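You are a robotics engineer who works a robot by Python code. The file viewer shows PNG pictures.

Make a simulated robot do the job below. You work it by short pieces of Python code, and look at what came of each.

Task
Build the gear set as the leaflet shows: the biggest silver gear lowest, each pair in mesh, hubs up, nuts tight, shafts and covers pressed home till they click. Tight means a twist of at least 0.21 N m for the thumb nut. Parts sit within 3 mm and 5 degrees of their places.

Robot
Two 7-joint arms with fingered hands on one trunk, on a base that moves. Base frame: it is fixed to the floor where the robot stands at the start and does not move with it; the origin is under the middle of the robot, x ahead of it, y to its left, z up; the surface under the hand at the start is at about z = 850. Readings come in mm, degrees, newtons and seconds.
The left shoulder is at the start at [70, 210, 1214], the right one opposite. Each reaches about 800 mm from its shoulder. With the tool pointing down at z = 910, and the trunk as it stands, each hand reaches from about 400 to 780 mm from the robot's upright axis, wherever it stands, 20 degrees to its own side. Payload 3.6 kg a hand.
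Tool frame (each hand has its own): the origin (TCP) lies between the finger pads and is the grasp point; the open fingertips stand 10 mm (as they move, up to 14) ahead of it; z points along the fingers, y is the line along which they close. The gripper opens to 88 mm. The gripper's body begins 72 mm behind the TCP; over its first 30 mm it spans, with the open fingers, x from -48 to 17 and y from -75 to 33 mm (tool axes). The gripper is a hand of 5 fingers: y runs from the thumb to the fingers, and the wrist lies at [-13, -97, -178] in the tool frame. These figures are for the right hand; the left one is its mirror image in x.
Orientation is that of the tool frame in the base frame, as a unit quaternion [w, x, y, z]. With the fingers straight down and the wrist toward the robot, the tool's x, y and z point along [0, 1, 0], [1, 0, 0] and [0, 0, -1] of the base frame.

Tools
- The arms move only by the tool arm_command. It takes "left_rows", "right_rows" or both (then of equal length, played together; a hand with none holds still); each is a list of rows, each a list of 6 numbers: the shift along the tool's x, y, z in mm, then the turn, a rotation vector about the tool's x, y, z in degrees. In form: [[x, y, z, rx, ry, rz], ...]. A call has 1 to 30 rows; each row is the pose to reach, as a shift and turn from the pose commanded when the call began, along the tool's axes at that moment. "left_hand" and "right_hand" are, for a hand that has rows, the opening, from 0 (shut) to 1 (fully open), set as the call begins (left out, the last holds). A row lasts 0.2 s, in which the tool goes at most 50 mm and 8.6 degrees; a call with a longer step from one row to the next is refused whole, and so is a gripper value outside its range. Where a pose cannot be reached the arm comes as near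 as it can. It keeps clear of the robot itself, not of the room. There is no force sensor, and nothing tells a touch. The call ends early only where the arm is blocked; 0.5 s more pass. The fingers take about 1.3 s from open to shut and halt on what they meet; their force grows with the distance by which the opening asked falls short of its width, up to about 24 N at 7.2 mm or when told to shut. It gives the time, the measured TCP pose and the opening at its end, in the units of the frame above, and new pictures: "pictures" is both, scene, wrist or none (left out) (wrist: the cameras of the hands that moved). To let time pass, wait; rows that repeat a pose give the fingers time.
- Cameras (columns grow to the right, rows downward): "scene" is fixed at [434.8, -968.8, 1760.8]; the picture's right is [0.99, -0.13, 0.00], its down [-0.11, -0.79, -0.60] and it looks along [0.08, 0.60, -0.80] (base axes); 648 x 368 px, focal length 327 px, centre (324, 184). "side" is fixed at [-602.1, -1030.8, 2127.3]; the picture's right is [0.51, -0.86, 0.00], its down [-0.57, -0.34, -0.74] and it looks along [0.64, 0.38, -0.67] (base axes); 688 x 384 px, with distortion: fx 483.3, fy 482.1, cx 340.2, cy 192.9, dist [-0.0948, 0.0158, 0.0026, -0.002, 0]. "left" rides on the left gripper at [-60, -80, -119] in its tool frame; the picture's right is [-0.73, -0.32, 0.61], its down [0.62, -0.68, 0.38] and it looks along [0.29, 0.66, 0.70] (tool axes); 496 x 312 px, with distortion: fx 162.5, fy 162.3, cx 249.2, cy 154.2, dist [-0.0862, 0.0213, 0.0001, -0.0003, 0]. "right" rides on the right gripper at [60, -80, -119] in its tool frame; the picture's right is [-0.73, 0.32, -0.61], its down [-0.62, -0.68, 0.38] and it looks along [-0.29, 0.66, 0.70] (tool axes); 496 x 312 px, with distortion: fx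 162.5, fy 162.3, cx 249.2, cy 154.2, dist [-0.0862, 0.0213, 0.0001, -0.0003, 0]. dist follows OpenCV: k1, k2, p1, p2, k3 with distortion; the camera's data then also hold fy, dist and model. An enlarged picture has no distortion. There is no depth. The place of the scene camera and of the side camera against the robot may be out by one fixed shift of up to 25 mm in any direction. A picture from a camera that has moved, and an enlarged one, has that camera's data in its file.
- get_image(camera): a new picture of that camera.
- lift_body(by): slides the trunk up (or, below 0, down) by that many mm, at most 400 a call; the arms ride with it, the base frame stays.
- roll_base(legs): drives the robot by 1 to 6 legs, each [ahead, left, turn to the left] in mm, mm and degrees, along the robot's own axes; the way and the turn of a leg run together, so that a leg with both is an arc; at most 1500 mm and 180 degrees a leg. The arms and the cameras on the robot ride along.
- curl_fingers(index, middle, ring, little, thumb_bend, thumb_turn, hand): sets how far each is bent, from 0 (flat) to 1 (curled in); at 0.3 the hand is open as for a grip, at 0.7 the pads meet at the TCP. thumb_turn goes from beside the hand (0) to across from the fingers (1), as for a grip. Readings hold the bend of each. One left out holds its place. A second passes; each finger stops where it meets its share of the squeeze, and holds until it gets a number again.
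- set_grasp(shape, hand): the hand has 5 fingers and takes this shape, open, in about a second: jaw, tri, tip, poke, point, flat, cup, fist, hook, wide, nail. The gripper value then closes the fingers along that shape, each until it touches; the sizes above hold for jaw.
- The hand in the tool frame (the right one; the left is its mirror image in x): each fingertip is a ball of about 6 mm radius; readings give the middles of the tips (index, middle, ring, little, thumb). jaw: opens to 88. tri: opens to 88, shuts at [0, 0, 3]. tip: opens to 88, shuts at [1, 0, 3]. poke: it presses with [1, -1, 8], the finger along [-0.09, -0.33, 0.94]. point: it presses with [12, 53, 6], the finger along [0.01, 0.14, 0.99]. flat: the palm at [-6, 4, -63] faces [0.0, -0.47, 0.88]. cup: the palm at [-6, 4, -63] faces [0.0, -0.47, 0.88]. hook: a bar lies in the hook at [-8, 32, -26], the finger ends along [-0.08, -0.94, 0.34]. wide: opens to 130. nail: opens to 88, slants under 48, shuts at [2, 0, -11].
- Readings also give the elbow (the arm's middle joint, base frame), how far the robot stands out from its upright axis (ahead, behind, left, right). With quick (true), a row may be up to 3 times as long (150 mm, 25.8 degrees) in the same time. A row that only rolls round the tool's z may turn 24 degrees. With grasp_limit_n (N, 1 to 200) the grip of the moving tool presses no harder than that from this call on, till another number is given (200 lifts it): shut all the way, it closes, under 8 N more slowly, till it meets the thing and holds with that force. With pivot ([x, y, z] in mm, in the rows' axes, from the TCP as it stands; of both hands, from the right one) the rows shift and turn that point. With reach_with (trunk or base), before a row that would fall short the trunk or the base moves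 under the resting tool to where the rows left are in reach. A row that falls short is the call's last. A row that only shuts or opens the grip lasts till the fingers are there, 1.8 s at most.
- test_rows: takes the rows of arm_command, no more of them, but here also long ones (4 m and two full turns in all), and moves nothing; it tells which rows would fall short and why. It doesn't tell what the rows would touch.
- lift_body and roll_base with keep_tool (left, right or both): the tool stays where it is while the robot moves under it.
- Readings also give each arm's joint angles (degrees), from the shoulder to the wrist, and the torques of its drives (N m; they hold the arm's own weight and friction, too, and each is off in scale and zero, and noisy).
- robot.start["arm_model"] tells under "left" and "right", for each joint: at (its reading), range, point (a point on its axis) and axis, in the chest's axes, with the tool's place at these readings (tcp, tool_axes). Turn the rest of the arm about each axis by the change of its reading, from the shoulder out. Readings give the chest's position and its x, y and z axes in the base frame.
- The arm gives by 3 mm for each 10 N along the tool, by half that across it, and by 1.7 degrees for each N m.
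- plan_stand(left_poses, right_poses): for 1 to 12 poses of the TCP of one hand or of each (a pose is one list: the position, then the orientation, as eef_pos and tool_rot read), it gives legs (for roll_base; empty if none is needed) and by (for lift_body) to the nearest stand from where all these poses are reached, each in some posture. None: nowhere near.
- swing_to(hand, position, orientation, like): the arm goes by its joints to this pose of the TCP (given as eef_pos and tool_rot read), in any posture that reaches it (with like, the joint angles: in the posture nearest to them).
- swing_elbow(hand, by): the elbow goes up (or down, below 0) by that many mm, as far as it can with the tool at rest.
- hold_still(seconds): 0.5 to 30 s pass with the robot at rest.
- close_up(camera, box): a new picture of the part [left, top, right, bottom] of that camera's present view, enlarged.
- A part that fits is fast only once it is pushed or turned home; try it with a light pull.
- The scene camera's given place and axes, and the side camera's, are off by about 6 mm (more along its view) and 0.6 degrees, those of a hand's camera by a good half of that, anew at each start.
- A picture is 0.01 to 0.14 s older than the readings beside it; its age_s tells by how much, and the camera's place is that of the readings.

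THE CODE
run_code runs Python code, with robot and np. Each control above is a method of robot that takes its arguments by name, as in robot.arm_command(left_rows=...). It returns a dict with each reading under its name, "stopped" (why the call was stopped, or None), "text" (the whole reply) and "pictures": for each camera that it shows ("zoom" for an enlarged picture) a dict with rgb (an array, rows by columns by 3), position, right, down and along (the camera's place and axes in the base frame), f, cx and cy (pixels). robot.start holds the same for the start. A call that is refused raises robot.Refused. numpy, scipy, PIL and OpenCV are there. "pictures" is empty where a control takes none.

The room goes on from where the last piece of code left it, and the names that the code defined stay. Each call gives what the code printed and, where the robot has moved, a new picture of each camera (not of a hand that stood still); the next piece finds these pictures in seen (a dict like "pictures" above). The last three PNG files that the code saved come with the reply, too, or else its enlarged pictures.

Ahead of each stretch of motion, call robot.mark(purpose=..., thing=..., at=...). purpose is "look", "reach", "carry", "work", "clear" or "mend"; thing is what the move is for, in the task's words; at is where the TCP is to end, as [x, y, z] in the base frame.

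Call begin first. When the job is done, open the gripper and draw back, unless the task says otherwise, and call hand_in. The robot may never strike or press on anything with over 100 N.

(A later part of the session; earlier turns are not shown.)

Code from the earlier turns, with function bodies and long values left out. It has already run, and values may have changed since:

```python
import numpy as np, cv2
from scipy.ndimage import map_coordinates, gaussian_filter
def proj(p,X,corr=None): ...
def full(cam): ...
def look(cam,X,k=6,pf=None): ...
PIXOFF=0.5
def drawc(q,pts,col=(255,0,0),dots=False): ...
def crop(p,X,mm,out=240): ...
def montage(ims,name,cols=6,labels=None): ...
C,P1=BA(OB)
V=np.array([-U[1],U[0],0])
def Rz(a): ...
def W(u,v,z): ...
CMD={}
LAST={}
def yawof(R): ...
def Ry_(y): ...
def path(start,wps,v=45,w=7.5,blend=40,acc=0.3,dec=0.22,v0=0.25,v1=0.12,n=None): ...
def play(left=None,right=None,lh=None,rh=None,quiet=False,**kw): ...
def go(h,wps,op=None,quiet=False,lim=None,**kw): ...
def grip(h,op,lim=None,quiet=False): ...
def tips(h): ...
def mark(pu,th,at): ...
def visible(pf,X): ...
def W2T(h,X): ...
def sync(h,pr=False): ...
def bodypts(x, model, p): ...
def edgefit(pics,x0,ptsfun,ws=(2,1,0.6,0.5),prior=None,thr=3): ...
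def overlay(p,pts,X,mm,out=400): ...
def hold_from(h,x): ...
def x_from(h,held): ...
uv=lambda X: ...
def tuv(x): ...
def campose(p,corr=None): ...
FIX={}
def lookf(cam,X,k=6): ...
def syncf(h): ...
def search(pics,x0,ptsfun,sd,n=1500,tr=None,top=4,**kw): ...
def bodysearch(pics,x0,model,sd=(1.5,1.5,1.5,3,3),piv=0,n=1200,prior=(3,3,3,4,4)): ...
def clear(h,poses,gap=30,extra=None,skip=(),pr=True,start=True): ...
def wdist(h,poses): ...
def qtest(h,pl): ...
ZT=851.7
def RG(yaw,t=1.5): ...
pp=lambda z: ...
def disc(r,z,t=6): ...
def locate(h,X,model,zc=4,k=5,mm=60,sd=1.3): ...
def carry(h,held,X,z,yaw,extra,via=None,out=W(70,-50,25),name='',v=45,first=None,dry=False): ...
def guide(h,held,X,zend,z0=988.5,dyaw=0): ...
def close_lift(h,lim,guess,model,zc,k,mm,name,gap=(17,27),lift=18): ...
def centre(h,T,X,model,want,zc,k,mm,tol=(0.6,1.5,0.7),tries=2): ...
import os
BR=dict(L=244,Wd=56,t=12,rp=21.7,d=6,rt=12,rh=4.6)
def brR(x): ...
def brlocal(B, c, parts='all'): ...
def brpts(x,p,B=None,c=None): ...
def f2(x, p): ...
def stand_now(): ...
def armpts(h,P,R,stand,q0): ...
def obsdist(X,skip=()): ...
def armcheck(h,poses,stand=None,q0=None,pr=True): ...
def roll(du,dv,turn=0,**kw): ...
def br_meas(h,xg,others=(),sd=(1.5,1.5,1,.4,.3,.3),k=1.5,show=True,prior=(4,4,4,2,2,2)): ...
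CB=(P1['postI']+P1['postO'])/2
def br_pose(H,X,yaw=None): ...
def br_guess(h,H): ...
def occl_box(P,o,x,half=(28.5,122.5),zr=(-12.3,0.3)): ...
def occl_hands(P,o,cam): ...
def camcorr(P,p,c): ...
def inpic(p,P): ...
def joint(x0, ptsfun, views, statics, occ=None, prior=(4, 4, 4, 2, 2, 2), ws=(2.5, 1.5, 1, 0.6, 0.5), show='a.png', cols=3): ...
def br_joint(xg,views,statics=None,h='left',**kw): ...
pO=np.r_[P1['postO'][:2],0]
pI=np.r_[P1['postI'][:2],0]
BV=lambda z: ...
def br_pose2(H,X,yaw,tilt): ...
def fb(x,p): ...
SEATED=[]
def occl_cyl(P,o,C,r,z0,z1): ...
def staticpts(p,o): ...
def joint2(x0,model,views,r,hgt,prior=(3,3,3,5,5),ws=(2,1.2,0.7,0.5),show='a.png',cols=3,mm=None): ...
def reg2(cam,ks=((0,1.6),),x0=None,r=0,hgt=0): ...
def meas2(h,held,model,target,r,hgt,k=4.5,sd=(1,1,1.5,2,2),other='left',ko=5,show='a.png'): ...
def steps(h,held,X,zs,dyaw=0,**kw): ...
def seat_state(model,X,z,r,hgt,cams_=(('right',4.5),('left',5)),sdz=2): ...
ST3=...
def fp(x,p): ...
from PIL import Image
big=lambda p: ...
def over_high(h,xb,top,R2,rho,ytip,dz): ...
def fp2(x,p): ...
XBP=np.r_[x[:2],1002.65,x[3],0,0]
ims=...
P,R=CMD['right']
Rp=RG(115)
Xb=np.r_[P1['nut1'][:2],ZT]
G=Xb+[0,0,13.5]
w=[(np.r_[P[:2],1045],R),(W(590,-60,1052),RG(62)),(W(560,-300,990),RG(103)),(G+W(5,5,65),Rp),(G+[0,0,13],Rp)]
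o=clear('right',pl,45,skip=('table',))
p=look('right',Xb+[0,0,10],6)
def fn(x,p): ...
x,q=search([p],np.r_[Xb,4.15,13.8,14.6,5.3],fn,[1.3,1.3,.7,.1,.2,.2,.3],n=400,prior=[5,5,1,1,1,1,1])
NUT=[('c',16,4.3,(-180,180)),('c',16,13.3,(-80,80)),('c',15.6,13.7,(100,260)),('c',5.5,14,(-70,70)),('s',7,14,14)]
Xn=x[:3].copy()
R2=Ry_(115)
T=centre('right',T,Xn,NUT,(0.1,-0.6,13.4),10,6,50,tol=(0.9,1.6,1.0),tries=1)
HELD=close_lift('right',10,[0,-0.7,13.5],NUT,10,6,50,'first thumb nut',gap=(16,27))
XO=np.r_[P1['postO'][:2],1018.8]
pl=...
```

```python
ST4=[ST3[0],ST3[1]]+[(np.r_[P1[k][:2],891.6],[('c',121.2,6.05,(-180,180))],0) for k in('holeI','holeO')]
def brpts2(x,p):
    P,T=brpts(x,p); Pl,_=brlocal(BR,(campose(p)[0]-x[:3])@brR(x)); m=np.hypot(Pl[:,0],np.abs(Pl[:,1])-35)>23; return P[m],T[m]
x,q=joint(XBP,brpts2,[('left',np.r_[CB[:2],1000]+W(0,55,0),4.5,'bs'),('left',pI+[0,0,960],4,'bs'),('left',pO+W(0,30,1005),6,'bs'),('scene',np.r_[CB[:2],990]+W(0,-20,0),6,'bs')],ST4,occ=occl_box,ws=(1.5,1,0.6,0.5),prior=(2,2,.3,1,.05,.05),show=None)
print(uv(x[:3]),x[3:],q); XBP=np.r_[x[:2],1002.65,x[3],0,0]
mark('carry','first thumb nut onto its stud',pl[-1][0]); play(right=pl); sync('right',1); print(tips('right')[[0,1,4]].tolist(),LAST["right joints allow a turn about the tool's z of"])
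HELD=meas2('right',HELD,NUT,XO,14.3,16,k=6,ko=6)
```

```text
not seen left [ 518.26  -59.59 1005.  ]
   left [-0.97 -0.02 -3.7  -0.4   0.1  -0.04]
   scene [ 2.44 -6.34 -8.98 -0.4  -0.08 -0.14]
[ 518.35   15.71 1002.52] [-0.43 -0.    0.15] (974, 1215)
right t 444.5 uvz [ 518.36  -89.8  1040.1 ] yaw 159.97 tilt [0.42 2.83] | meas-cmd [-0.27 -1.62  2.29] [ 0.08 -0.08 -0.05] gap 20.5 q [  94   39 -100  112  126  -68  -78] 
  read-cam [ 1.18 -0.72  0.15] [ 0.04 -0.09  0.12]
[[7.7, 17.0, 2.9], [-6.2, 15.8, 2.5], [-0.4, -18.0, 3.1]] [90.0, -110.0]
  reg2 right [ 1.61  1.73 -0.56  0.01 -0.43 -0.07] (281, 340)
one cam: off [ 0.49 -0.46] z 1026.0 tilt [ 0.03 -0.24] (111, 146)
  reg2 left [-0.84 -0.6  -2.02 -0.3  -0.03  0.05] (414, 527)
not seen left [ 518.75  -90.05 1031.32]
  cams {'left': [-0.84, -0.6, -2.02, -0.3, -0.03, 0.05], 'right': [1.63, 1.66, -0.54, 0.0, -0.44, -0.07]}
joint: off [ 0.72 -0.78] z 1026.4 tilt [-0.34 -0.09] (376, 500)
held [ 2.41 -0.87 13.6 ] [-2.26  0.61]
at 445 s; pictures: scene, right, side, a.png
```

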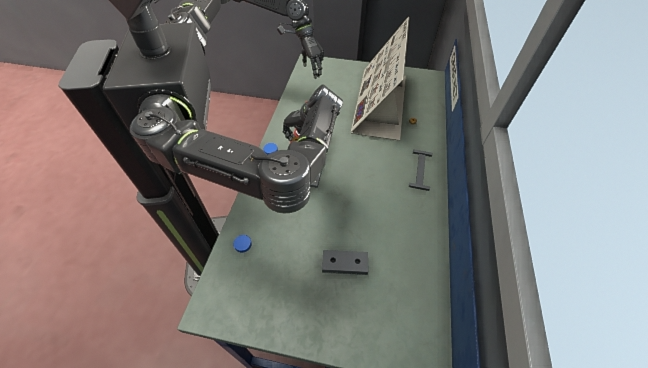

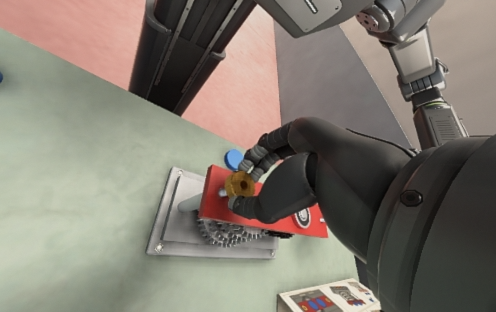

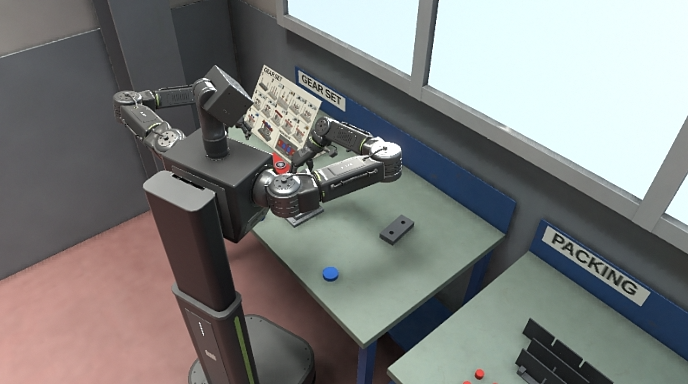

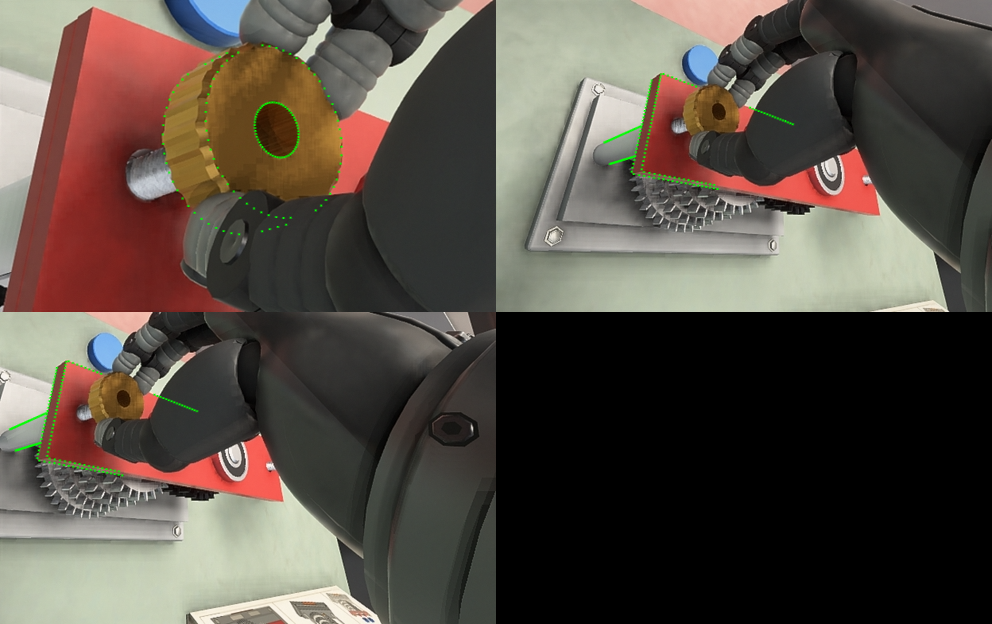

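```python
src='''
from scipy.ndimage import maximum_filter, minimum_filter
def redmask(p):
    im=p['rgb'].astype(float); return (im[...,0]>1.55*im[...,1]+5)&(im[...,0]>1.5*im[...,2]+5)&(np.abs(im[...,1]-im[...,2])<0.2*im[...,0])
def atpix(M,p,P):
    q=np.clip(proj(p,P).astype(int),0,[M.shape[1]-1,M.shape[0]-1]); return M[q[:,1],q[:,0]]
def staticpts3(p,cam,x0=None,r=0,hgt=0):
    o,_=campose(p); out=[]
    for k in('postI','postO'):
        near=(k=='postI')==((o-CB)@V>0)
        out.append(bodypts(np.r_[P1[k][:2],885.8,0,0],[('c',133,3.05,(-180,180)),('s',119,131,3.85)]+([('s',8,98,9)] if near else []),p)[:2])
    for k in('holeI','holeO'): out.append(bodypts(np.r_[P1[k][:2],891.6,0,0],[('c',121.2,6.05,(-180,180)),('c',119.1,17.9,(-180,180))],p)[:2])
    P=np.concatenate([a for a,b in out]); T=np.concatenate([b for a,b in out]); m=~occl_box(P,o,XBP)&~occl_hands(P,o,cam); P,T=P[m],T[m]
    bp,bt=brpts(XBP,p); loc=(bp-XBP[:3])@brR(XBP); cc=(o-XBP[:3])@brR(XBP)
    m=(np.hypot(loc[:,0],np.abs(loc[:,1])-35)>23)&~((loc[:,2]<-11)&np.isclose(np.abs(loc[:,1]),122,atol=.01)&(abs(cc[1])<135))&~((loc[:,2]<-11)&np.isclose(np.abs(loc[:,0]),BR['Wd']/2,atol=.01)&(abs(cc[0])<42))&(np.hypot(loc[:,0],np.abs(loc[:,1])-105)>6)
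    sc=p['f']/np.linalg.norm(o-XBP[:3]); m&=atpix(maximum_filter(minimum_filter(redmask(p),2),int(3*sc)+3),p,bp)
    P=np.r_[P,bp[m]]; T=np.r_[T,bt[m]]; m=inpic(p,P)
    for C,rr,z0,z1,_ in SEATED: m&=~occl_cyl(P,o,C,rr+0.7,z0,z1-0.3)
    if x0 is not None: m&=~occl_cyl(P,o,x0,r+1.2,x0[2]+(4 if r<15 else -0.5),x0[2]+hgt+1)
    if x0 is not None and r<15: m&=~occl_cyl(P,o,x0,10,x0[2]-0.5,x0[2]+6)
    return P[m],T[m]
def reg3(cam,views,x0=None,r=0,hgt=0,show=None,pr=True):
    pf=full(cam); pics=[]
    for X,k in views:
        if not visible(pf,X): continue
        p=look(cam,X,k,pf); p['sp'],p['st']=staticpts3(p,cam,x0,r,hgt)
        if len(p['sp'])>3: pics.append(p)
    c,q=search(pics,np.zeros(6),lambda c,p:(camcorr(p['sp'],p,c),p['st']),[1.2,1.2,1.2,.1,.1,.1],n=150,top=2,prior=[1,1,1,.1,.1,.1])
    FIX[cam]=(c,tuple(pf['position']))
    if pr: print('  reg3',cam,c,q)
    return [drawc(dict(p,rgb=p['rgb'].copy()),camcorr(p['sp'],p,c),(0,255,0),dots=0.45) for p in pics]
def meas3(h,held,model,target,r,hgt,k=6,sd=(1,1,1.5,2,2),xg=None,show='a.png',extra=()):
    x0=x_from(h,held) if xg is None else xg
    ims=reg3(h,[(np.r_[target[:2],1003],3.5),(np.r_[CB[:2],1000],1.6)],x0,r,hgt); syncf(h); x0=x_from(h,held) if xg is None else xg
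    p=lookf(h,x0[:3]+[0,0,hgt/2],k); x,q=bodysearch([p],x0,model,sd=sd,n=400,prior=(3,3,4,5,5)); print('off',uv(x[:3]-target)[:2],'z %.1f'%x[2],'tilt',tuv(x),q)
    H=hold_from(h,x); print('held',H[0],np.degrees(H[1][:2]))
    if show: montage([drawc(dict(p,rgb=p['rgb'].copy()),bodypts(x,model,p)[0],(0,255,0),dots=0.45)]+ims[:2]+[look(c,X,kk)['rgb'] for c,X,kk in extra],show,3)
    return H
'''
open('lib15.py','w').write(src); exec(src)
FIX.pop('right',None); sync('right')
HELD=meas3('right',HELD,NUT,XO,14.3,16)
```

```text
reg3 right [ 1.16  1.62 -0.46 -0.02 -0.3  -0.08] (263, 400)
off [ 0.57 -0.75] z 1026.1 tilt [-0.11 -0.14] (109, 146)
held [ 2.42 -0.74 13.69] [-2.4   0.45]
at 445 s; pictures: a.png
```

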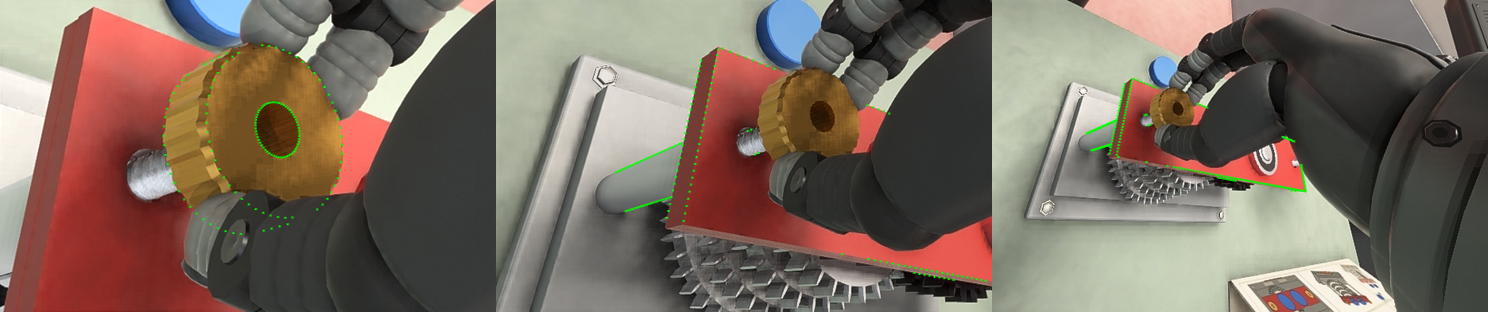

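```python
steps('right',HELD,XO,[1024.5,1022.5,1020.5,1019,1017.3,1015.7])
H2=meas3('right',HELD,NUT,XO,14.3,16,sd=(1,1,2,3,3),extra=[('side',XO,6),('scene',XO,6)])
```

```text
right t 446.2 uvz [ 518.2   -89.33 1029.9 ] yaw 159.97 tilt [0.42 2.83] | meas-cmd [-0.1  -1.69  0.42] [ 0.43 -0.02 -0.03] gap 21.0 q [  92   38 -100  112  125  -67  -79] 
  read-cam [ 0.47 -0.66 -0.89] [ 0.26 -0.16  0.21]
[[6.7, 15.3, 3.8], [-7.3, 14.6, 2.7], [0.3, -19.2, 2.7]] [12.32, 0.36, 5.97, 0.12, 0.37, 0.37, 0.02]
  reg3 right [ 1.54  0.54  0.88 -0.09 -0.53 -0.2 ] (310, 462)
off [ 0.45 -0.41] z 1017.1 tilt [-0.2  -1.26] (104, 146)
held [ 2.36 -1.45 12.93] [-1.06 -0.17]
at 446 s; pictures: scene, right, side
```

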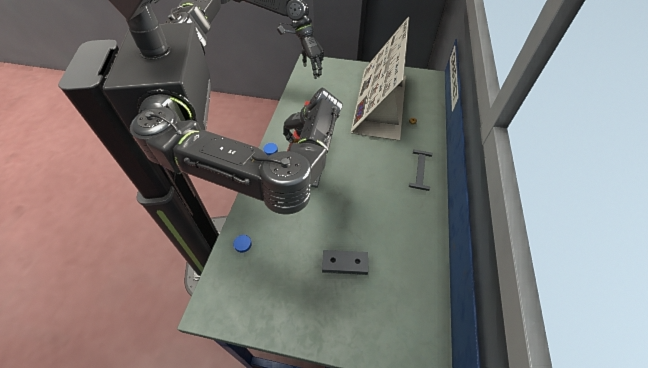

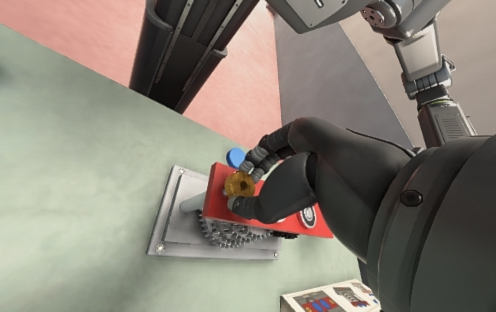

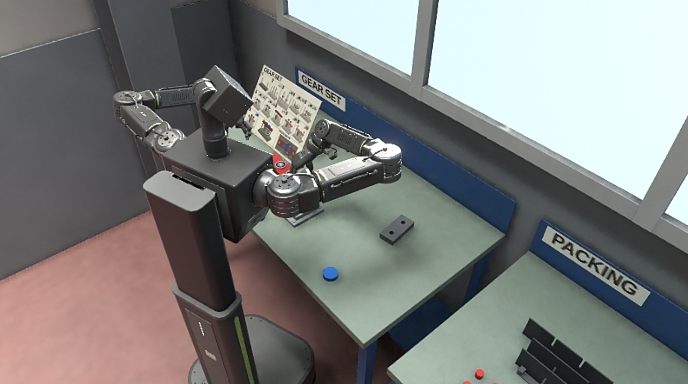

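View /work/a.png

```text
The path /work/a.png does not exist. Please provide a valid path.
```

```python
print(os.getcwd(),os.path.getsize('a.png'))
x=x_from('right',H2); p=lookf('right',x[:3]+[0,0,4],6)
ims=[np.array(Image.fromarray(drawc(dict(p,rgb=p['rgb'].copy()),np.r_[bodypts(x,NUT,p)[0],bodypts(np.r_[XO[:2],885.8,0,0],[('c',133,3.05,(-180,180)),('s',117,131,3.85),('c',117,3.85,(-90,90))],p)[0]],(0,255,0),dots=0.4)).resize((992,624))),look('side',XO,6)['rgb'],look('left',XO-[0,0,25],6)['rgb'] if visible(full('left'),XO-[0,0,25]) else look('scene',XO,6)['rgb']]
montage(ims,'b.png',2)
```

```text
/workdir/runs/start0 1279146
Traceback (most recent call last):
  File "code191", line 3, in <module>
    ims=[np.array(Image.fromarray(drawc(dict(p,rgb=p['rgb'].copy()),np.r_[bodypts(x,NUT,p)[0],bodypts(np.r_[XO[:2],885.8,0,0],[('c',133,3.05,(-180,180)),('s',117,131,3.85),('c',117,3.85,(-90,90))],p)[0]],(0,255,0),dots=0.4)).resize((992,624))),look('side',XO,6)['rgb'],look('left',XO-[0,0,25],6)['rgb'] if visible(full('left'),XO-[0,0,25]) else look('scene',XO,6)['rgb']]
                  ~~~~~~~~~~~~~~~^^^^^^^^^^^^^^^^^^^^^^^^^^^^^^^^^^^^^^^^^^^^^^^^^^^^^^^^^^^^^^^^^^^^^^^^^^^^^^^^^^^^^^^^^^^^^^^^^^^^^^^^^^^^^^^^^^^^^^^^^^^^^^^^^^^^^^^^^^^^^^^^^^^^^^^^^^^^^^^^^^^^^^^^^^^^^^^^^^^^^^^^^^^^^^^
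AttributeError: 'dict' object has no attribute '__array_interface__'
at 446 s; pictures: 2147_zoom.png
```

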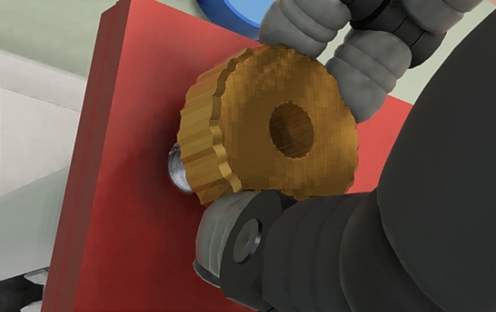

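View /workdir/runs/start0/a.png

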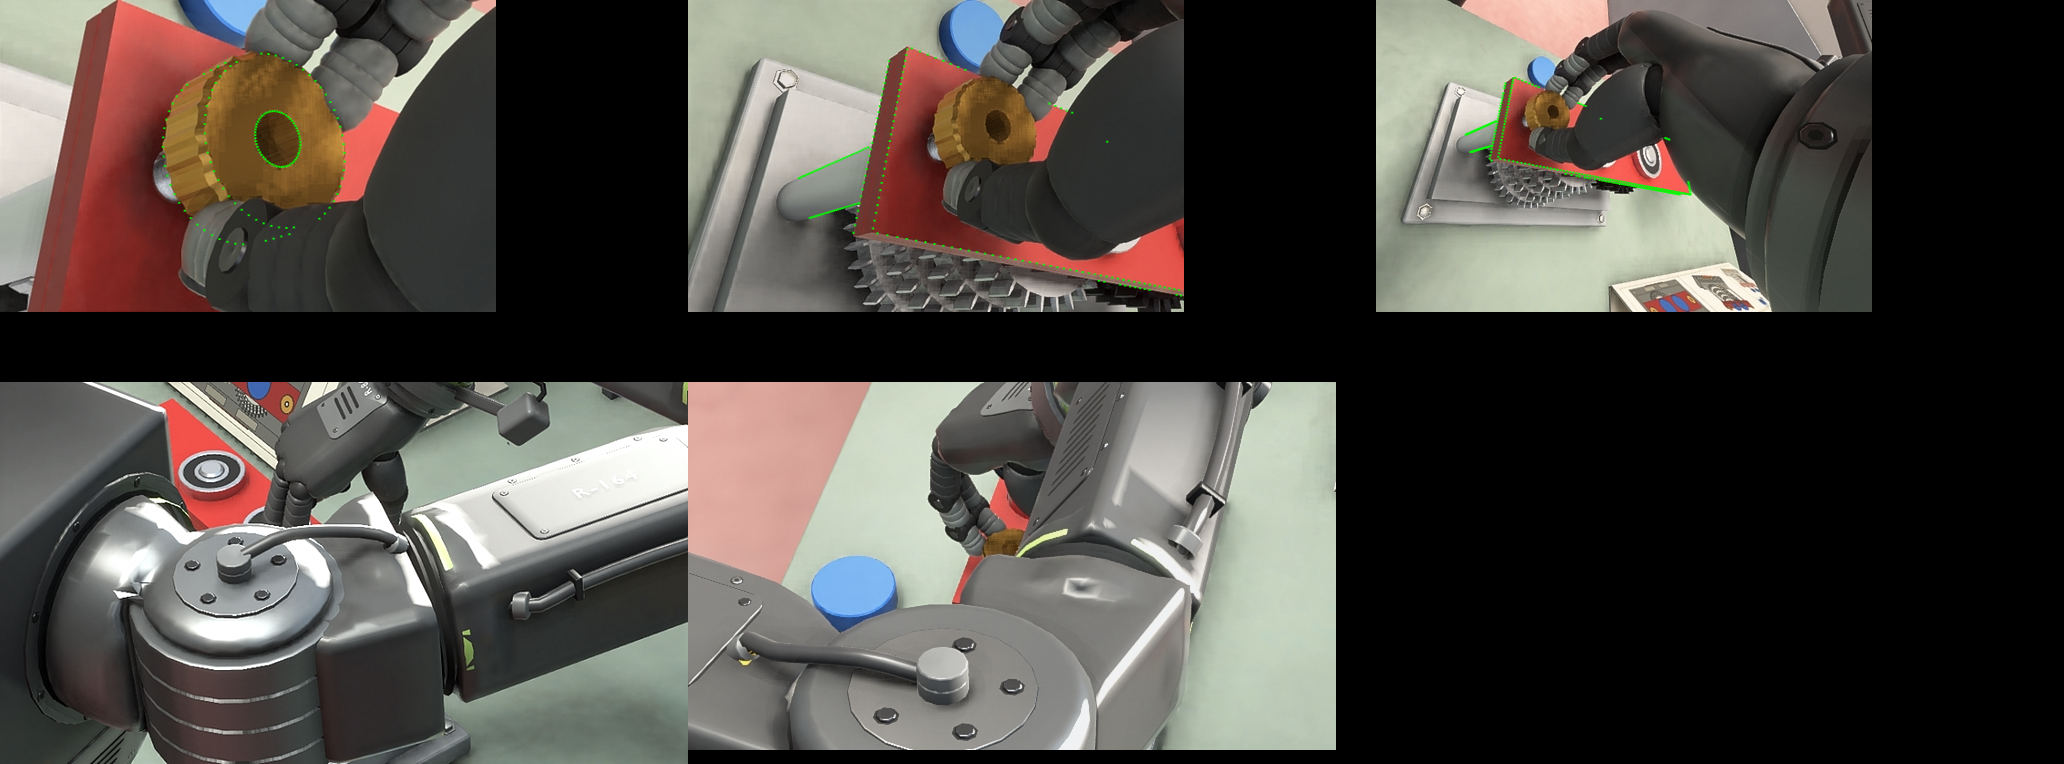

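```python
def about(P,R,C,dyaw,dz=0,dxy=(0,0,0)): return C+Rz(dyaw)@(P-C)+np.array([0,0,dz])+dxy,Rz(dyaw)@R
P,R=CMD['right']; C=np.r_[XO[:2],P[2]]
off=x_from('right',H2)[:3]-XO; off[2]=0; P0=P-0.5*off
angs=[0,-3,-10,-18,-26,-34,-42,-50,-58,-66,-74,-81,-86,-88]
rows=[about(P0,R,C,a,-min(3,0.8*(i+1))) for i,a in enumerate(angs)]
mark('work','first thumb nut',rows[-1][0]); play(right=rows); sync('right',1); print(tips('right')[[0,1,4]].tolist(),LAST['right_joint torques'],LAST["right joints allow a turn about the tool's z of"])
H3=meas3('right',H2,NUT,XO,14.3,16,sd=(1,1,2,3,3))
```

```text
right t 449.7 uvz [ 520.74  -90.23 1026.2 ] yaw 72.05 tilt [2.29 0.03] | meas-cmd [ 0.49 -1.21 -0.89] [ 0.68 -0.08  0.04] gap 20.6 q [  99   48 -110  142   52  -52   54] 
  read-cam [ 1.62 -0.22  0.49] [-0.11 -0.07  0.06]
[[6.6, 16.0, 2.7], [-7.3, 14.6, 2.7], [-1.1, -19.2, 3.0]] [10.91, -1.09, 5.05, 0.66, -0.38, 0.36, 0.05] [10.0, -200.0]
  reg3 right [ 1.71 -0.17 -0.76  0.04 -0.17 -0.05] (408, 745)
off [ 0.26 -0.6 ] z 1012.7 tilt [-2.63 -0.58] (114, 146)
held [ 1.5  -0.62 14.42] [ 0.37 -0.68]
at 450 s; pictures: scene, right, side, a.png
```

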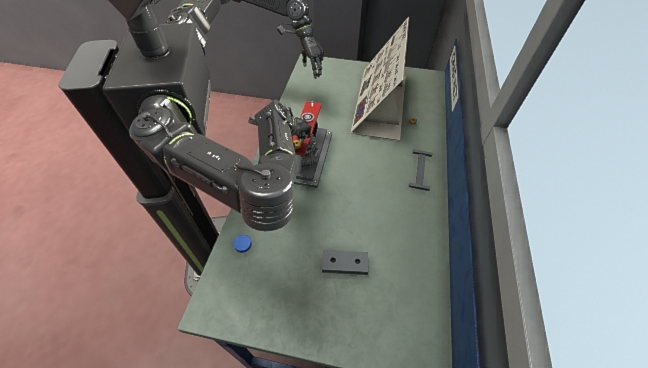

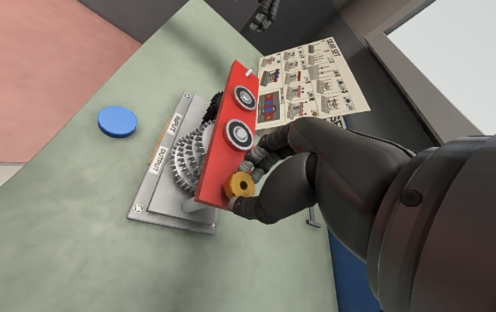

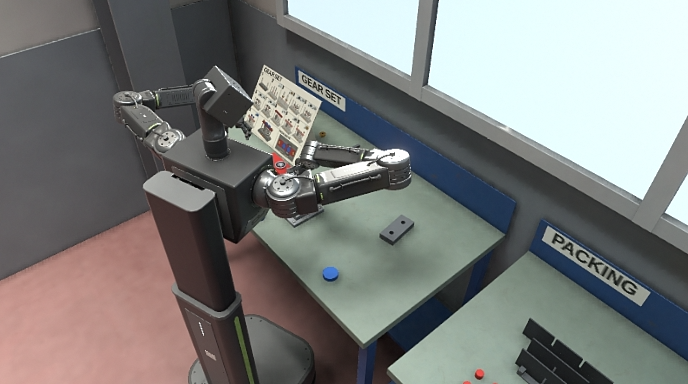

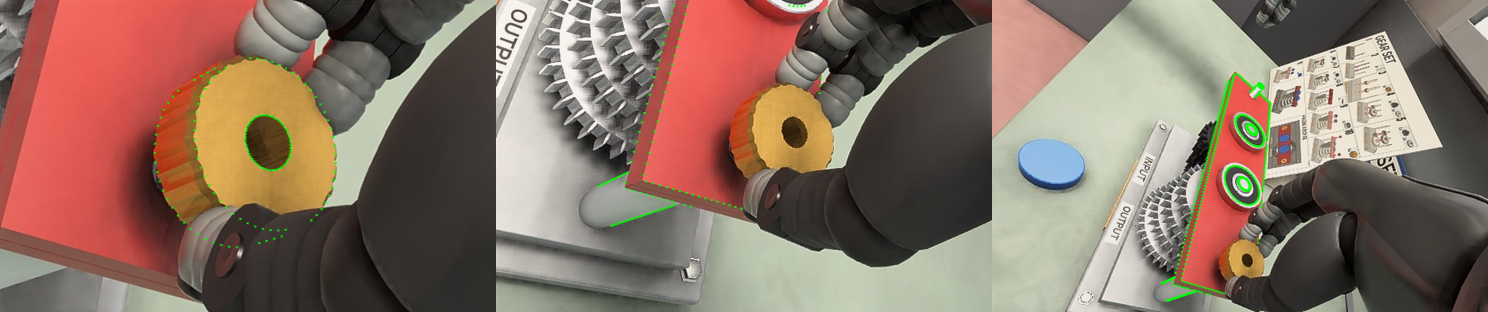

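```python
steps('right',H3,XO,[1012,1010.7,1009.3,1008,1006.7])
H4=meas3('right',H3,NUT,XO,14.3,16,sd=(1,1,2,3,3))
```

```text
right t 451.2 uvz [ 520.07  -89.83 1022.3 ] yaw 72.15 tilt [-0.68 -0.47] | meas-cmd [ 0.05 -0.51  1.19] [0.06 0.13 0.04] gap 21.0 q [  99   48 -110  139   56  -50   51] 
  read-cam [-0.28 -2.02  2.04] [ 0.09 -0.1   0.11]
[[6.6, 16.0, 2.7], [-7.3, 15.0, 2.3], [-0.2, -19.3, 2.2]] [9.63, -1.04, 5.11, -1.05, -0.6, 0.08, 0.06]
  reg3 right [ 2.06  0.31 -2.35  0.05 -0.28  0.02] (422, 687)
off [-0.43 -0.48] z 1009.2 tilt [-0.43  0.31] (117, 146)
held [ 1.92 -1.49 13.45] [ 1.26 -0.76]
at 451 s; pictures: scene, right, side, a.png
```

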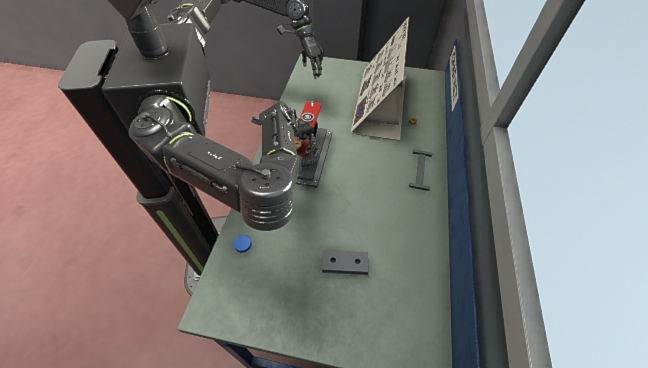

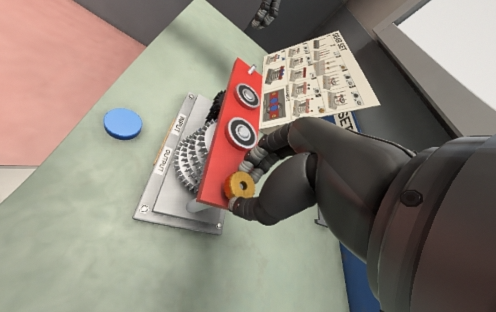

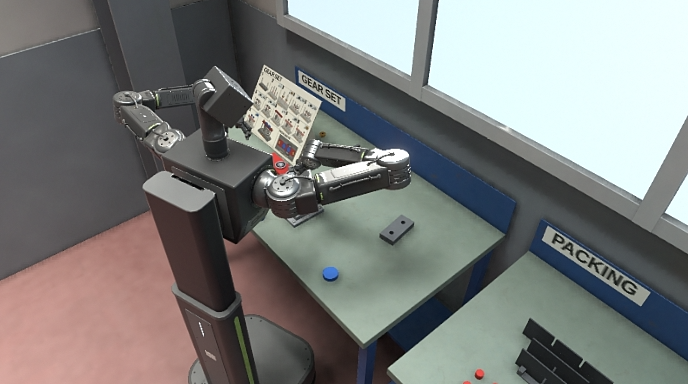

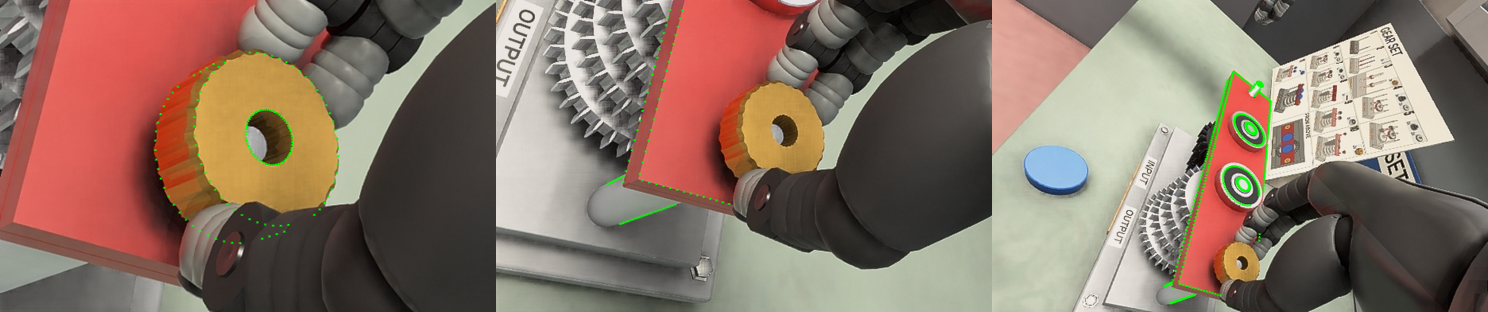

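```python
src='''
def ramp(a0,a1,step,acc=0.45):
    n=1
    while True:
        i=np.arange(n); st=np.minimum(1,np.minimum(acc*(i+1),acc*0.8*(i[::-1]+1)-0.1))*step
        if st.sum()>=abs(a1-a0): break
        n+=1
    return a0+(a1-a0)*np.cumsum(st)/st.sum()
def nutpose(X,z,yw,o=(0.2,-0.6,13.4)): R=Ry_(yw); return np.r_[X[:2],z]-R@np.array(o),R
def yaw_now(h,ref=140): y=yawof(CMD[h][1]); return (y-ref+180)%360-180+ref
def swingback(h,X,z,y1,op=0.54,step=22):
    y0=yaw_now(h); rows=[nutpose(X,z,y0)]*2+[nutpose(X,z,a) for a in ramp(y0,y1,step)]; play(**{h:rows,h[0]+'h':op})
def nutz(h,X,z,show='a.png',sd=1.0,k=6):
    x0=np.r_[X[:2],z,0,0]; sync(h); FIX.pop(h,None); ims=reg3(h,[(np.r_[X[:2],1003],3.5),(np.r_[CB[:2],1000],1.6)],x0,14.3,16,pr=False); syncf(h)
    p=lookf(h,x0[:3]+[0,0,10],k); x,q=search([p],x0[:3],lambda x,p:bodypts(np.r_[x,0,0],NUT,p),[.3,.3,sd],n=150,prior=[.15,.15,5])
    T=W2T(h,x); print('nut z %.2f'%x[2],'off',uv(x-X)[:2],q,'in tool',T)
    if show: montage([crop(p,x+[0,0,10],45,420)['rgb'],overlay(p,np.r_[bodypts(np.r_[x,0,0],NUT,p)[0],bodypts(np.r_[X[:2],1018.8,0,0],[('c',0,3.05,(-180,180))],p)[0]],x+[0,0,10],45,420)],show)
    return x[2],T
'''
open('lib16.py','w').write(src); exec(src)
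ZN=1009.2; print(ramp(72,210,22).round())
qtest('right',[nutpose(XO,ZN,a) for a in np.linspace(72,215,19)])
```

```text
[ 81.  98. 117. 136. 155. 174. 193. 205. 210.]
test: every row is in reach (263, 435)
at 451 s; pictures: scene, side
```

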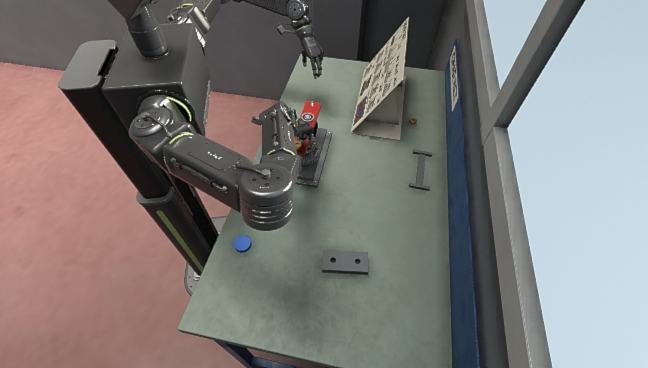

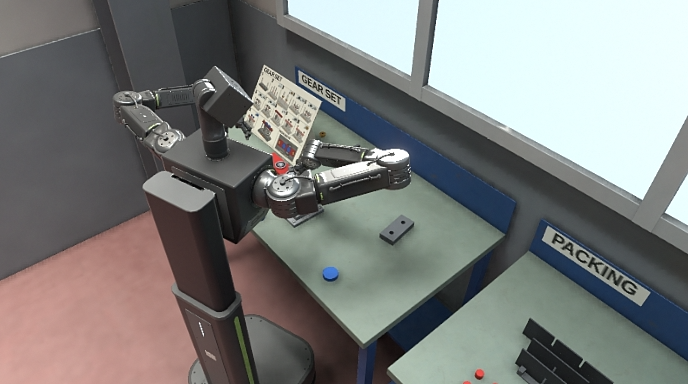

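```python
mark('work','first thumb nut',nutpose(XO,ZN,210)[0])
swingback('right',XO,ZN+1.5,210); print(LAST["right joints allow a turn about the tool's z of"],uv(np.array(LAST['right_elbow'])))
ZN,T=nutz('right',XO,ZN-1,sd=2.5)
```

```text
right t 453.9 uvz [ 516.54  -90.34 1022.5 ] yaw -150.21 tilt [ 0.54 -0.2 ] | meas-cmd [-1.1  -0.63 -1.6 ] [-0.2  -0.54 -0.21] gap 47.5 q [ 110   15 -122  100  139  -81 -126] 
[100.0, -60.0] [ 584.4  -294.07 1335.6 ]
nut z 1007.75 off [ 0.35 -0.15] (120, 146) in tool [ 1.36 -0.84 13.75]
at 454 s; pictures: scene, right, side, a.png
```

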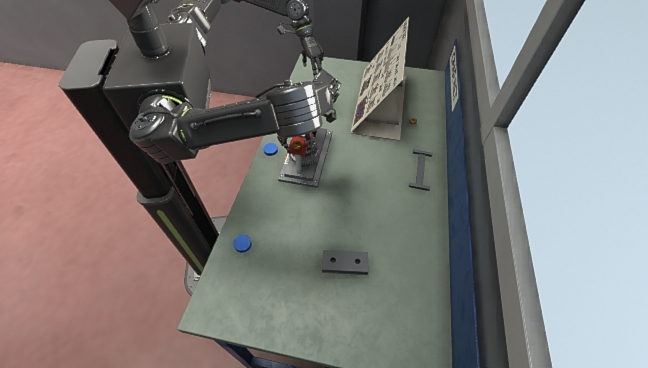

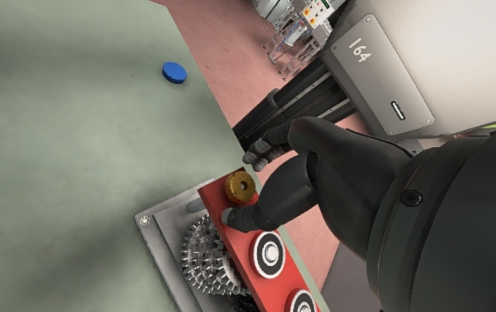

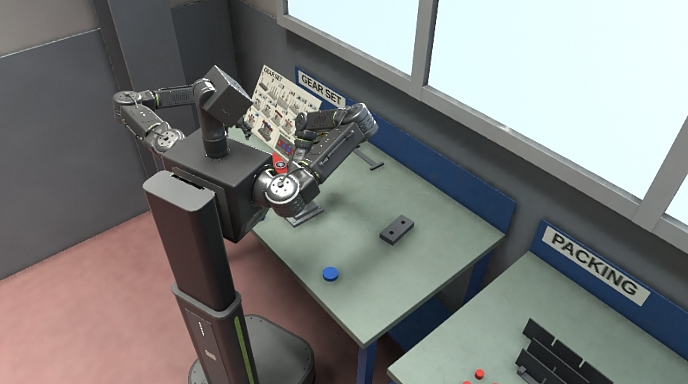

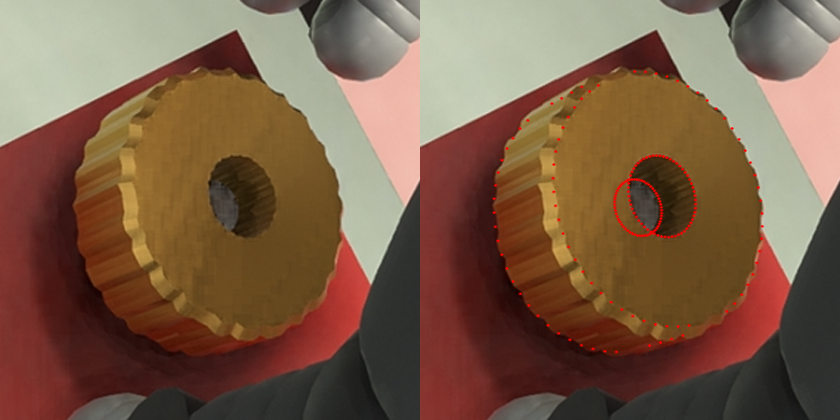

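```python
def stroke(h,X,z,y1,lim=12,step=15,push=1.0,adv=0.5):
    y0=yaw_now(h); play(**{h:[nutpose(X,z,y0)],h[0]+'h':0.0},grasp_limit_n=lim,quiet=True); g0=(LAST[h+'_finger_gap'],tips(h)[[0,1,4]].tolist())
    A=ramp(y0,y1,step); rows=[nutpose(X,z-push*min(1,(i+1)/2)-adv*(i+1)/len(A),a) for i,a in enumerate(A)]
    play(**{h:rows}); print('  ',g0,'->',LAST[h+'_finger_gap'],tips(h)[[0,1,4]].tolist(),LAST[h+'_joint torques'])
stroke('right',XO,ZN,72)
z,T=nutz('right',XO,ZN-0.7,sd=1.5)
```

```text
right t 457.7 uvz [ 519.36  -90.51 1019.9 ] yaw 72.04 tilt [-0.23  0.23] | meas-cmd [ 0.72 -1.43  0.25] [0.23 0.23 0.04] gap 21.2 q [ 109   45 -122  140   51  -43   60] 
   (32.7, [[6.4, 20.9, 2.2], [-7.0, 21.3, 3.1], [-0.3, -22.4, 3.1]]) -> 21.2 [[6.9, 16.0, 2.8], [-7.8, 14.6, 2.8], [-1.4, -18.3, 1.9]] [9.5, -1.79, 4.82, -0.17, -0.29, -0.01, 0.07]
nut z 1008.34 off [-0.33 -0.2 ] (116, 146) in tool [ 0.39 -0.13 12.7 ]
at 458 s; pictures: scene, right, side, a.png
```

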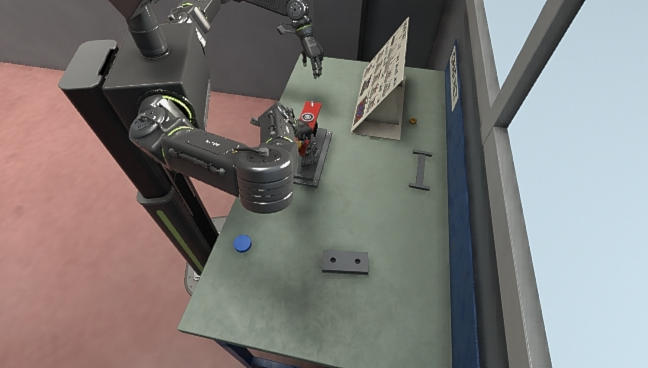

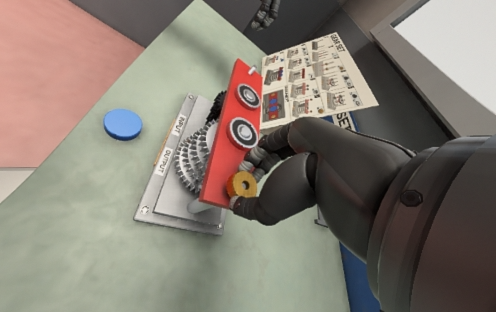

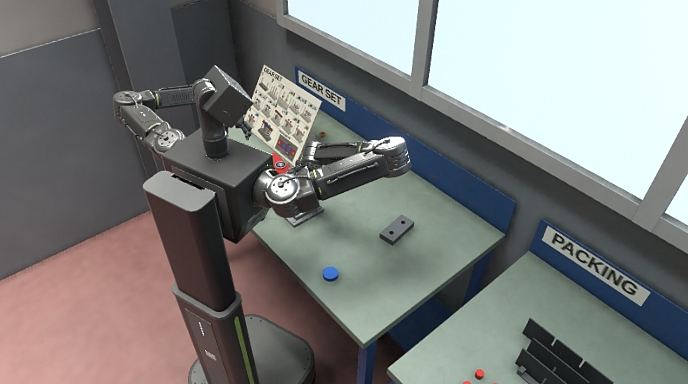

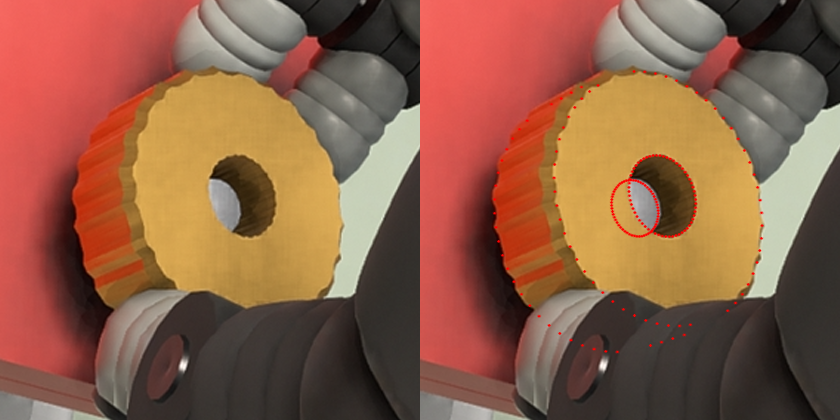

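```python
src='''
def depth(h,X,z,show=None):
    # height of the nut's top over the stud's top, from the two circles in one picture
    p=lookf(h,np.r_[X[:2],z+14],6); o,_=campose(p)
    x,q=edgefit([p],np.r_[X[:2],z],lambda x,p:bodypts(np.r_[x,0,0],NUT[:1],p),ws=(1.2,0.7,0.4),prior=[3,3,.01])
    best=None; top=x+[0,0,16]; d=o-top; tn=np.hypot(d[0],d[1])/d[2]
    for dz in np.arange(-1.0,7.5,0.05):
        P,T=bodypts(np.r_[x[:2],x[2]+16-dz,0,0],[('c',0,3.05,(-180,180))],p)[:2]
        Q=P+(o-P)*((top[2]-P[:,2])/(o[2]-P[:,2]))[:,None]; m=np.hypot(*(Q-top)[:,:2].T)<3.9
        if m.sum()<6: continue
        c=np.r_[x[:2],P[0,2]]; g=p['rgb'][...,2].astype(float)
        s=lambda f: map_coordinates(g,(proj(p,c+(P[m]-c)*f)-PIXOFF).T[::-1],order=1)
        sc=(s(0.92)-s(1.08)).sum()/np.sqrt(m.sum())
        if best is None or sc>best[0]: best=(sc,dz,P[m])
    if show: montage([overlay(p,np.r_[best[2],bodypts(np.r_[x,0,0],NUT[:1],p)[0]],top,24,400),crop(p,top-[0,0,6],45,400)['rgb']],show)
    return round(best[1],2),round(best[0])
def stroke(h,X,z,y1,lim=12,step=16,push=0.7,adv=0.5,quiet=True):
    y0=yaw_now(h); grip(h,0,lim=lim,quiet=True); g0=LAST[h+'_finger_gap']
    A=ramp(y0,y1,step); rows=[nutpose(X,z-push*min(1,(i+1)/2)-adv*(i+1)/len(A),a) for i,a in enumerate(A)]
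    play(**{h:rows},quiet=quiet); print('  stroke t %.1f gap'%LAST['time'],g0,'->',LAST[h+'_finger_gap'],tips(h)[[0,1,4]].tolist(),LAST[h+'_joint torques'][4:])
def swingback(h,X,z,y1,op=0.52,step=23):
    y0=yaw_now(h); rows=[nutpose(X,z,y0)]+[nutpose(X,z,a) for a in ramp(y0,y1,step,acc=0.4)]; play(**{h:rows,h[0]+'h':op},quiet=True)
'''
open('lib17.py','w').write(src); exec(src)
print(depth('right',XO,z,'b.png'))
ZN=1007.4
for i in range(2):
    swingback('right',XO,ZN,214); z,T=nutz('right',XO,ZN,show=None); d=depth('right',XO,z,'a.png'); print('depth',d)
    stroke('right',XO,ZN,66); ZN-=0.5
    z,T=nutz('right',XO,ZN,show=None); print('depth',depth('right',XO,z,'c.png'))
```

```text
(np.float64(4.55), 570)
nut z 1007.00 off [ 0.17 -0.26] (115, 146) in tool [ 1.67  0.58 12.83]
depth (np.float64(4.65), 188)
  stroke t 465.0 gap 22.2 -> 20.9 [[7.5, 16.6, 4.6], [-7.9, 14.8, 3.7], [0.2, -17.7, 2.0]] [-0.15, 0.33, 0.13]
nut z 1008.14 off [-0.74 -0.32] (119, 146) in tool [ 2.04 -0.06 12.08]
depth (np.float64(4.05), 679)
nut z 1006.20 off [ 0.01 -0.22] (121, 146) in tool [ 1.49 -0.39 12.66]
depth (np.float64(4.15), 206)
  stroke t 472.4 gap 20.6 -> 20.4 [[8.1, 15.9, 3.3], [-7.1, 15.4, 3.6], [-1.2, -17.9, 2.3]] [-0.17, 0.45, 0.1]
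nut z 1007.30 off [-0.51 -0.26] (120, 146) in tool [ 1.85 -0.38 12.95]
depth (np.float64(3.55), 795)
at 472 s; pictures: scene, right, side, b.png, a.png, c.png
```

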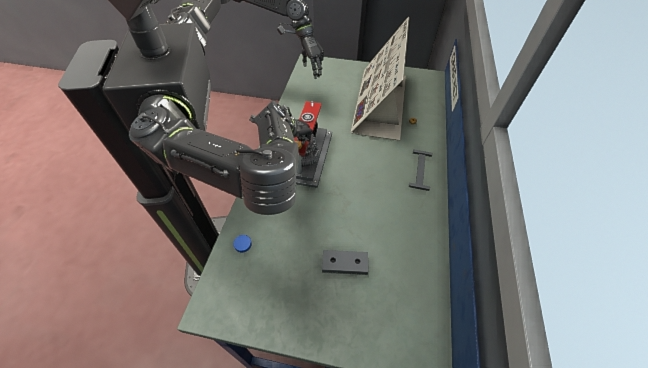

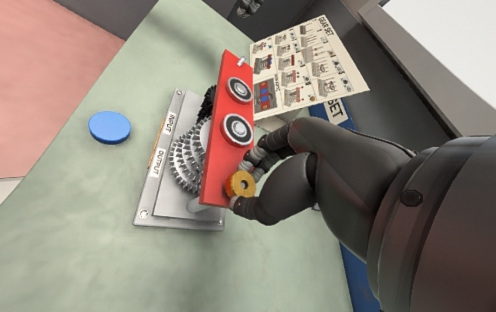

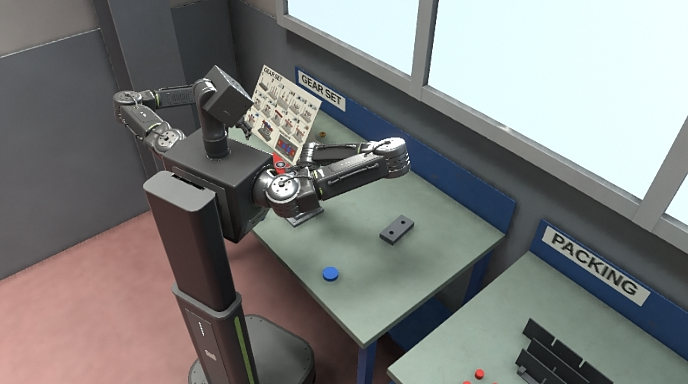

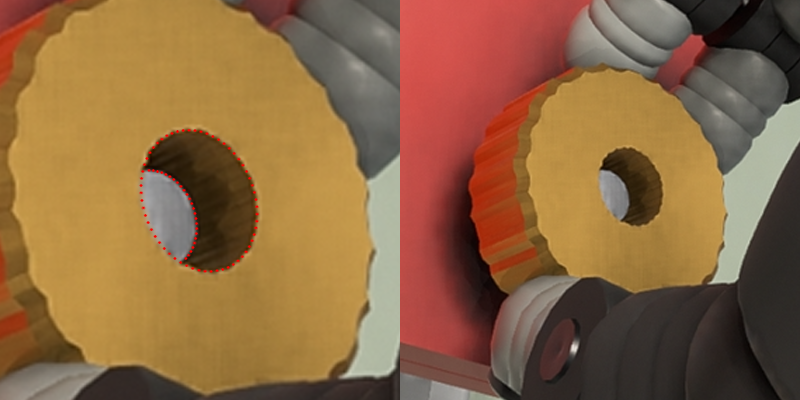

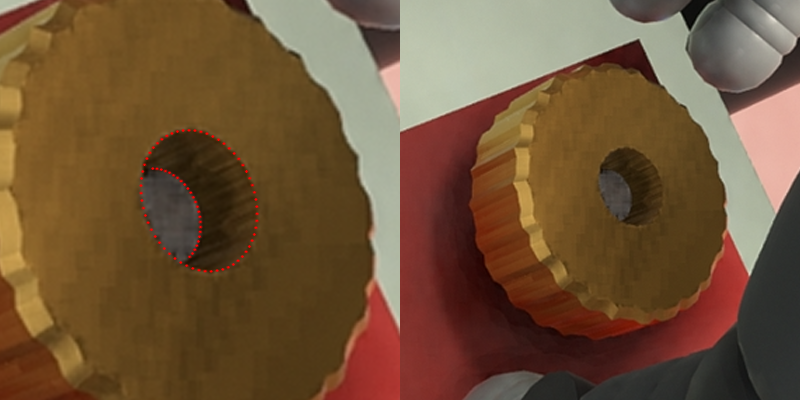

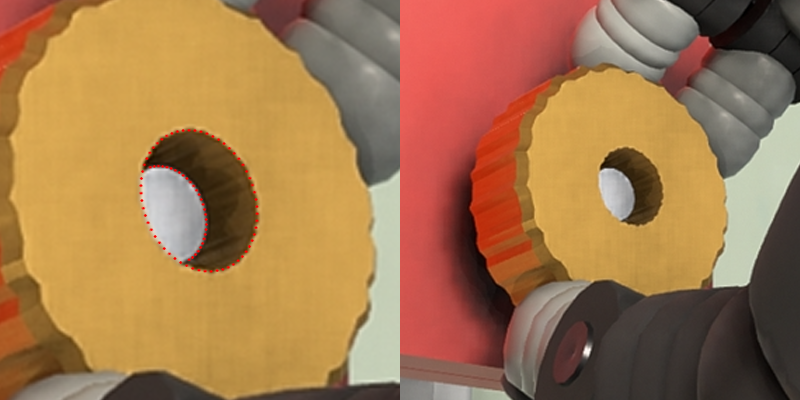

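```python
TL=[]
def cycle(h,X,d,y0,y1,lim=12,bias=(0,0,0),**kw):
    z=1002.8+d; Xc=X+W(*bias)
    swingback(h,Xc,z+0.6,y0); stroke(h,Xc,z+0.6,y1,lim=lim,**kw); TL.append((LAST['time'],lim,LAST[h+'_joint angles'],LAST[h+'_joint torques']))
    zz,T=nutz(h,X,z,show=None); d2=depth(h,X,zz,'a.png'); print('depth',d2); return d2[0]
D=3.55
for i in range(6):
    d=cycle('right',XO,D,214,66); adv=D-d; D=d
    if adv<0.3 or D<0.4: break
```

```text
stroke t 479.7 gap 20.7 -> 19.0 [[7.4, 12.7, 3.8], [-7.5, 15.0, 2.7], [-0.5, -19.4, 1.8]] [0.15, 0.45, 0.09]
nut z 1007.11 off [-0.63 -0.28] (111, 146) in tool [ 0.39 -0.72 12.83]
depth (np.float64(3.1), 800)
  stroke t 486.9 gap 19.9 -> 19.3 [[7.9, 14.9, 4.3], [-8.0, 15.1, 3.2], [0.0, -19.1, 2.2]] [-0.17, 0.37, 0.08]
nut z 1005.52 off [-0.22 -0.01] (113, 146) in tool [ 0.68 -0.81 11.62]
depth (np.float64(2.6), 879)
  stroke t 494.3 gap 22.4 -> 20.0 [[7.2, 16.0, 3.7], [-7.8, 13.5, 3.4], [0.2, -19.0, 1.7]] [-0.05, 1.79, 0.26]
nut z 1006.10 off [-0.57 -0.32] (112, 146) in tool [ 2.03 -1.04 13.84]
depth (np.float64(2.1), 967)
  stroke t 501.7 gap 22.8 -> 19.3 [[7.7, 15.7, 3.0], [-8.4, 14.5, 2.8], [-1.8, -19.0, 2.3]] [0.75, 2.67, 0.36]
nut z 1005.24 off [-0.28 -0.04] (113, 146) in tool [ 2.32  0.11 11.72]
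depth (np.float64(1.65), 1034)
  stroke t 509.1 gap 21.9 -> 17.6 [[7.1, 14.7, 3.0], [-7.6, 12.2, 3.0], [-8.8, -17.6, 0.6]] [1.03, 2.76, 0.35]
nut z 1004.70 off [-0.28 -0.16] (103, 146) in tool [ 1.22 -2.71 12.95]
depth (np.float64(1.05), 1279)
  stroke t 516.5 gap 19.8 -> 16.0 [[7.8, 12.8, 4.2], [-8.3, 14.4, 4.1], [-6.7, -19.1, 1.5]] [1.2, 1.92, 0.24]
nut z 1004.72 off [-0.62 -0.25] (109, 146) in tool [-0.45 -1.99 12.62]
depth (np.float64(0.75), 1237)
at 517 s; pictures: scene, right, side, a.png
```

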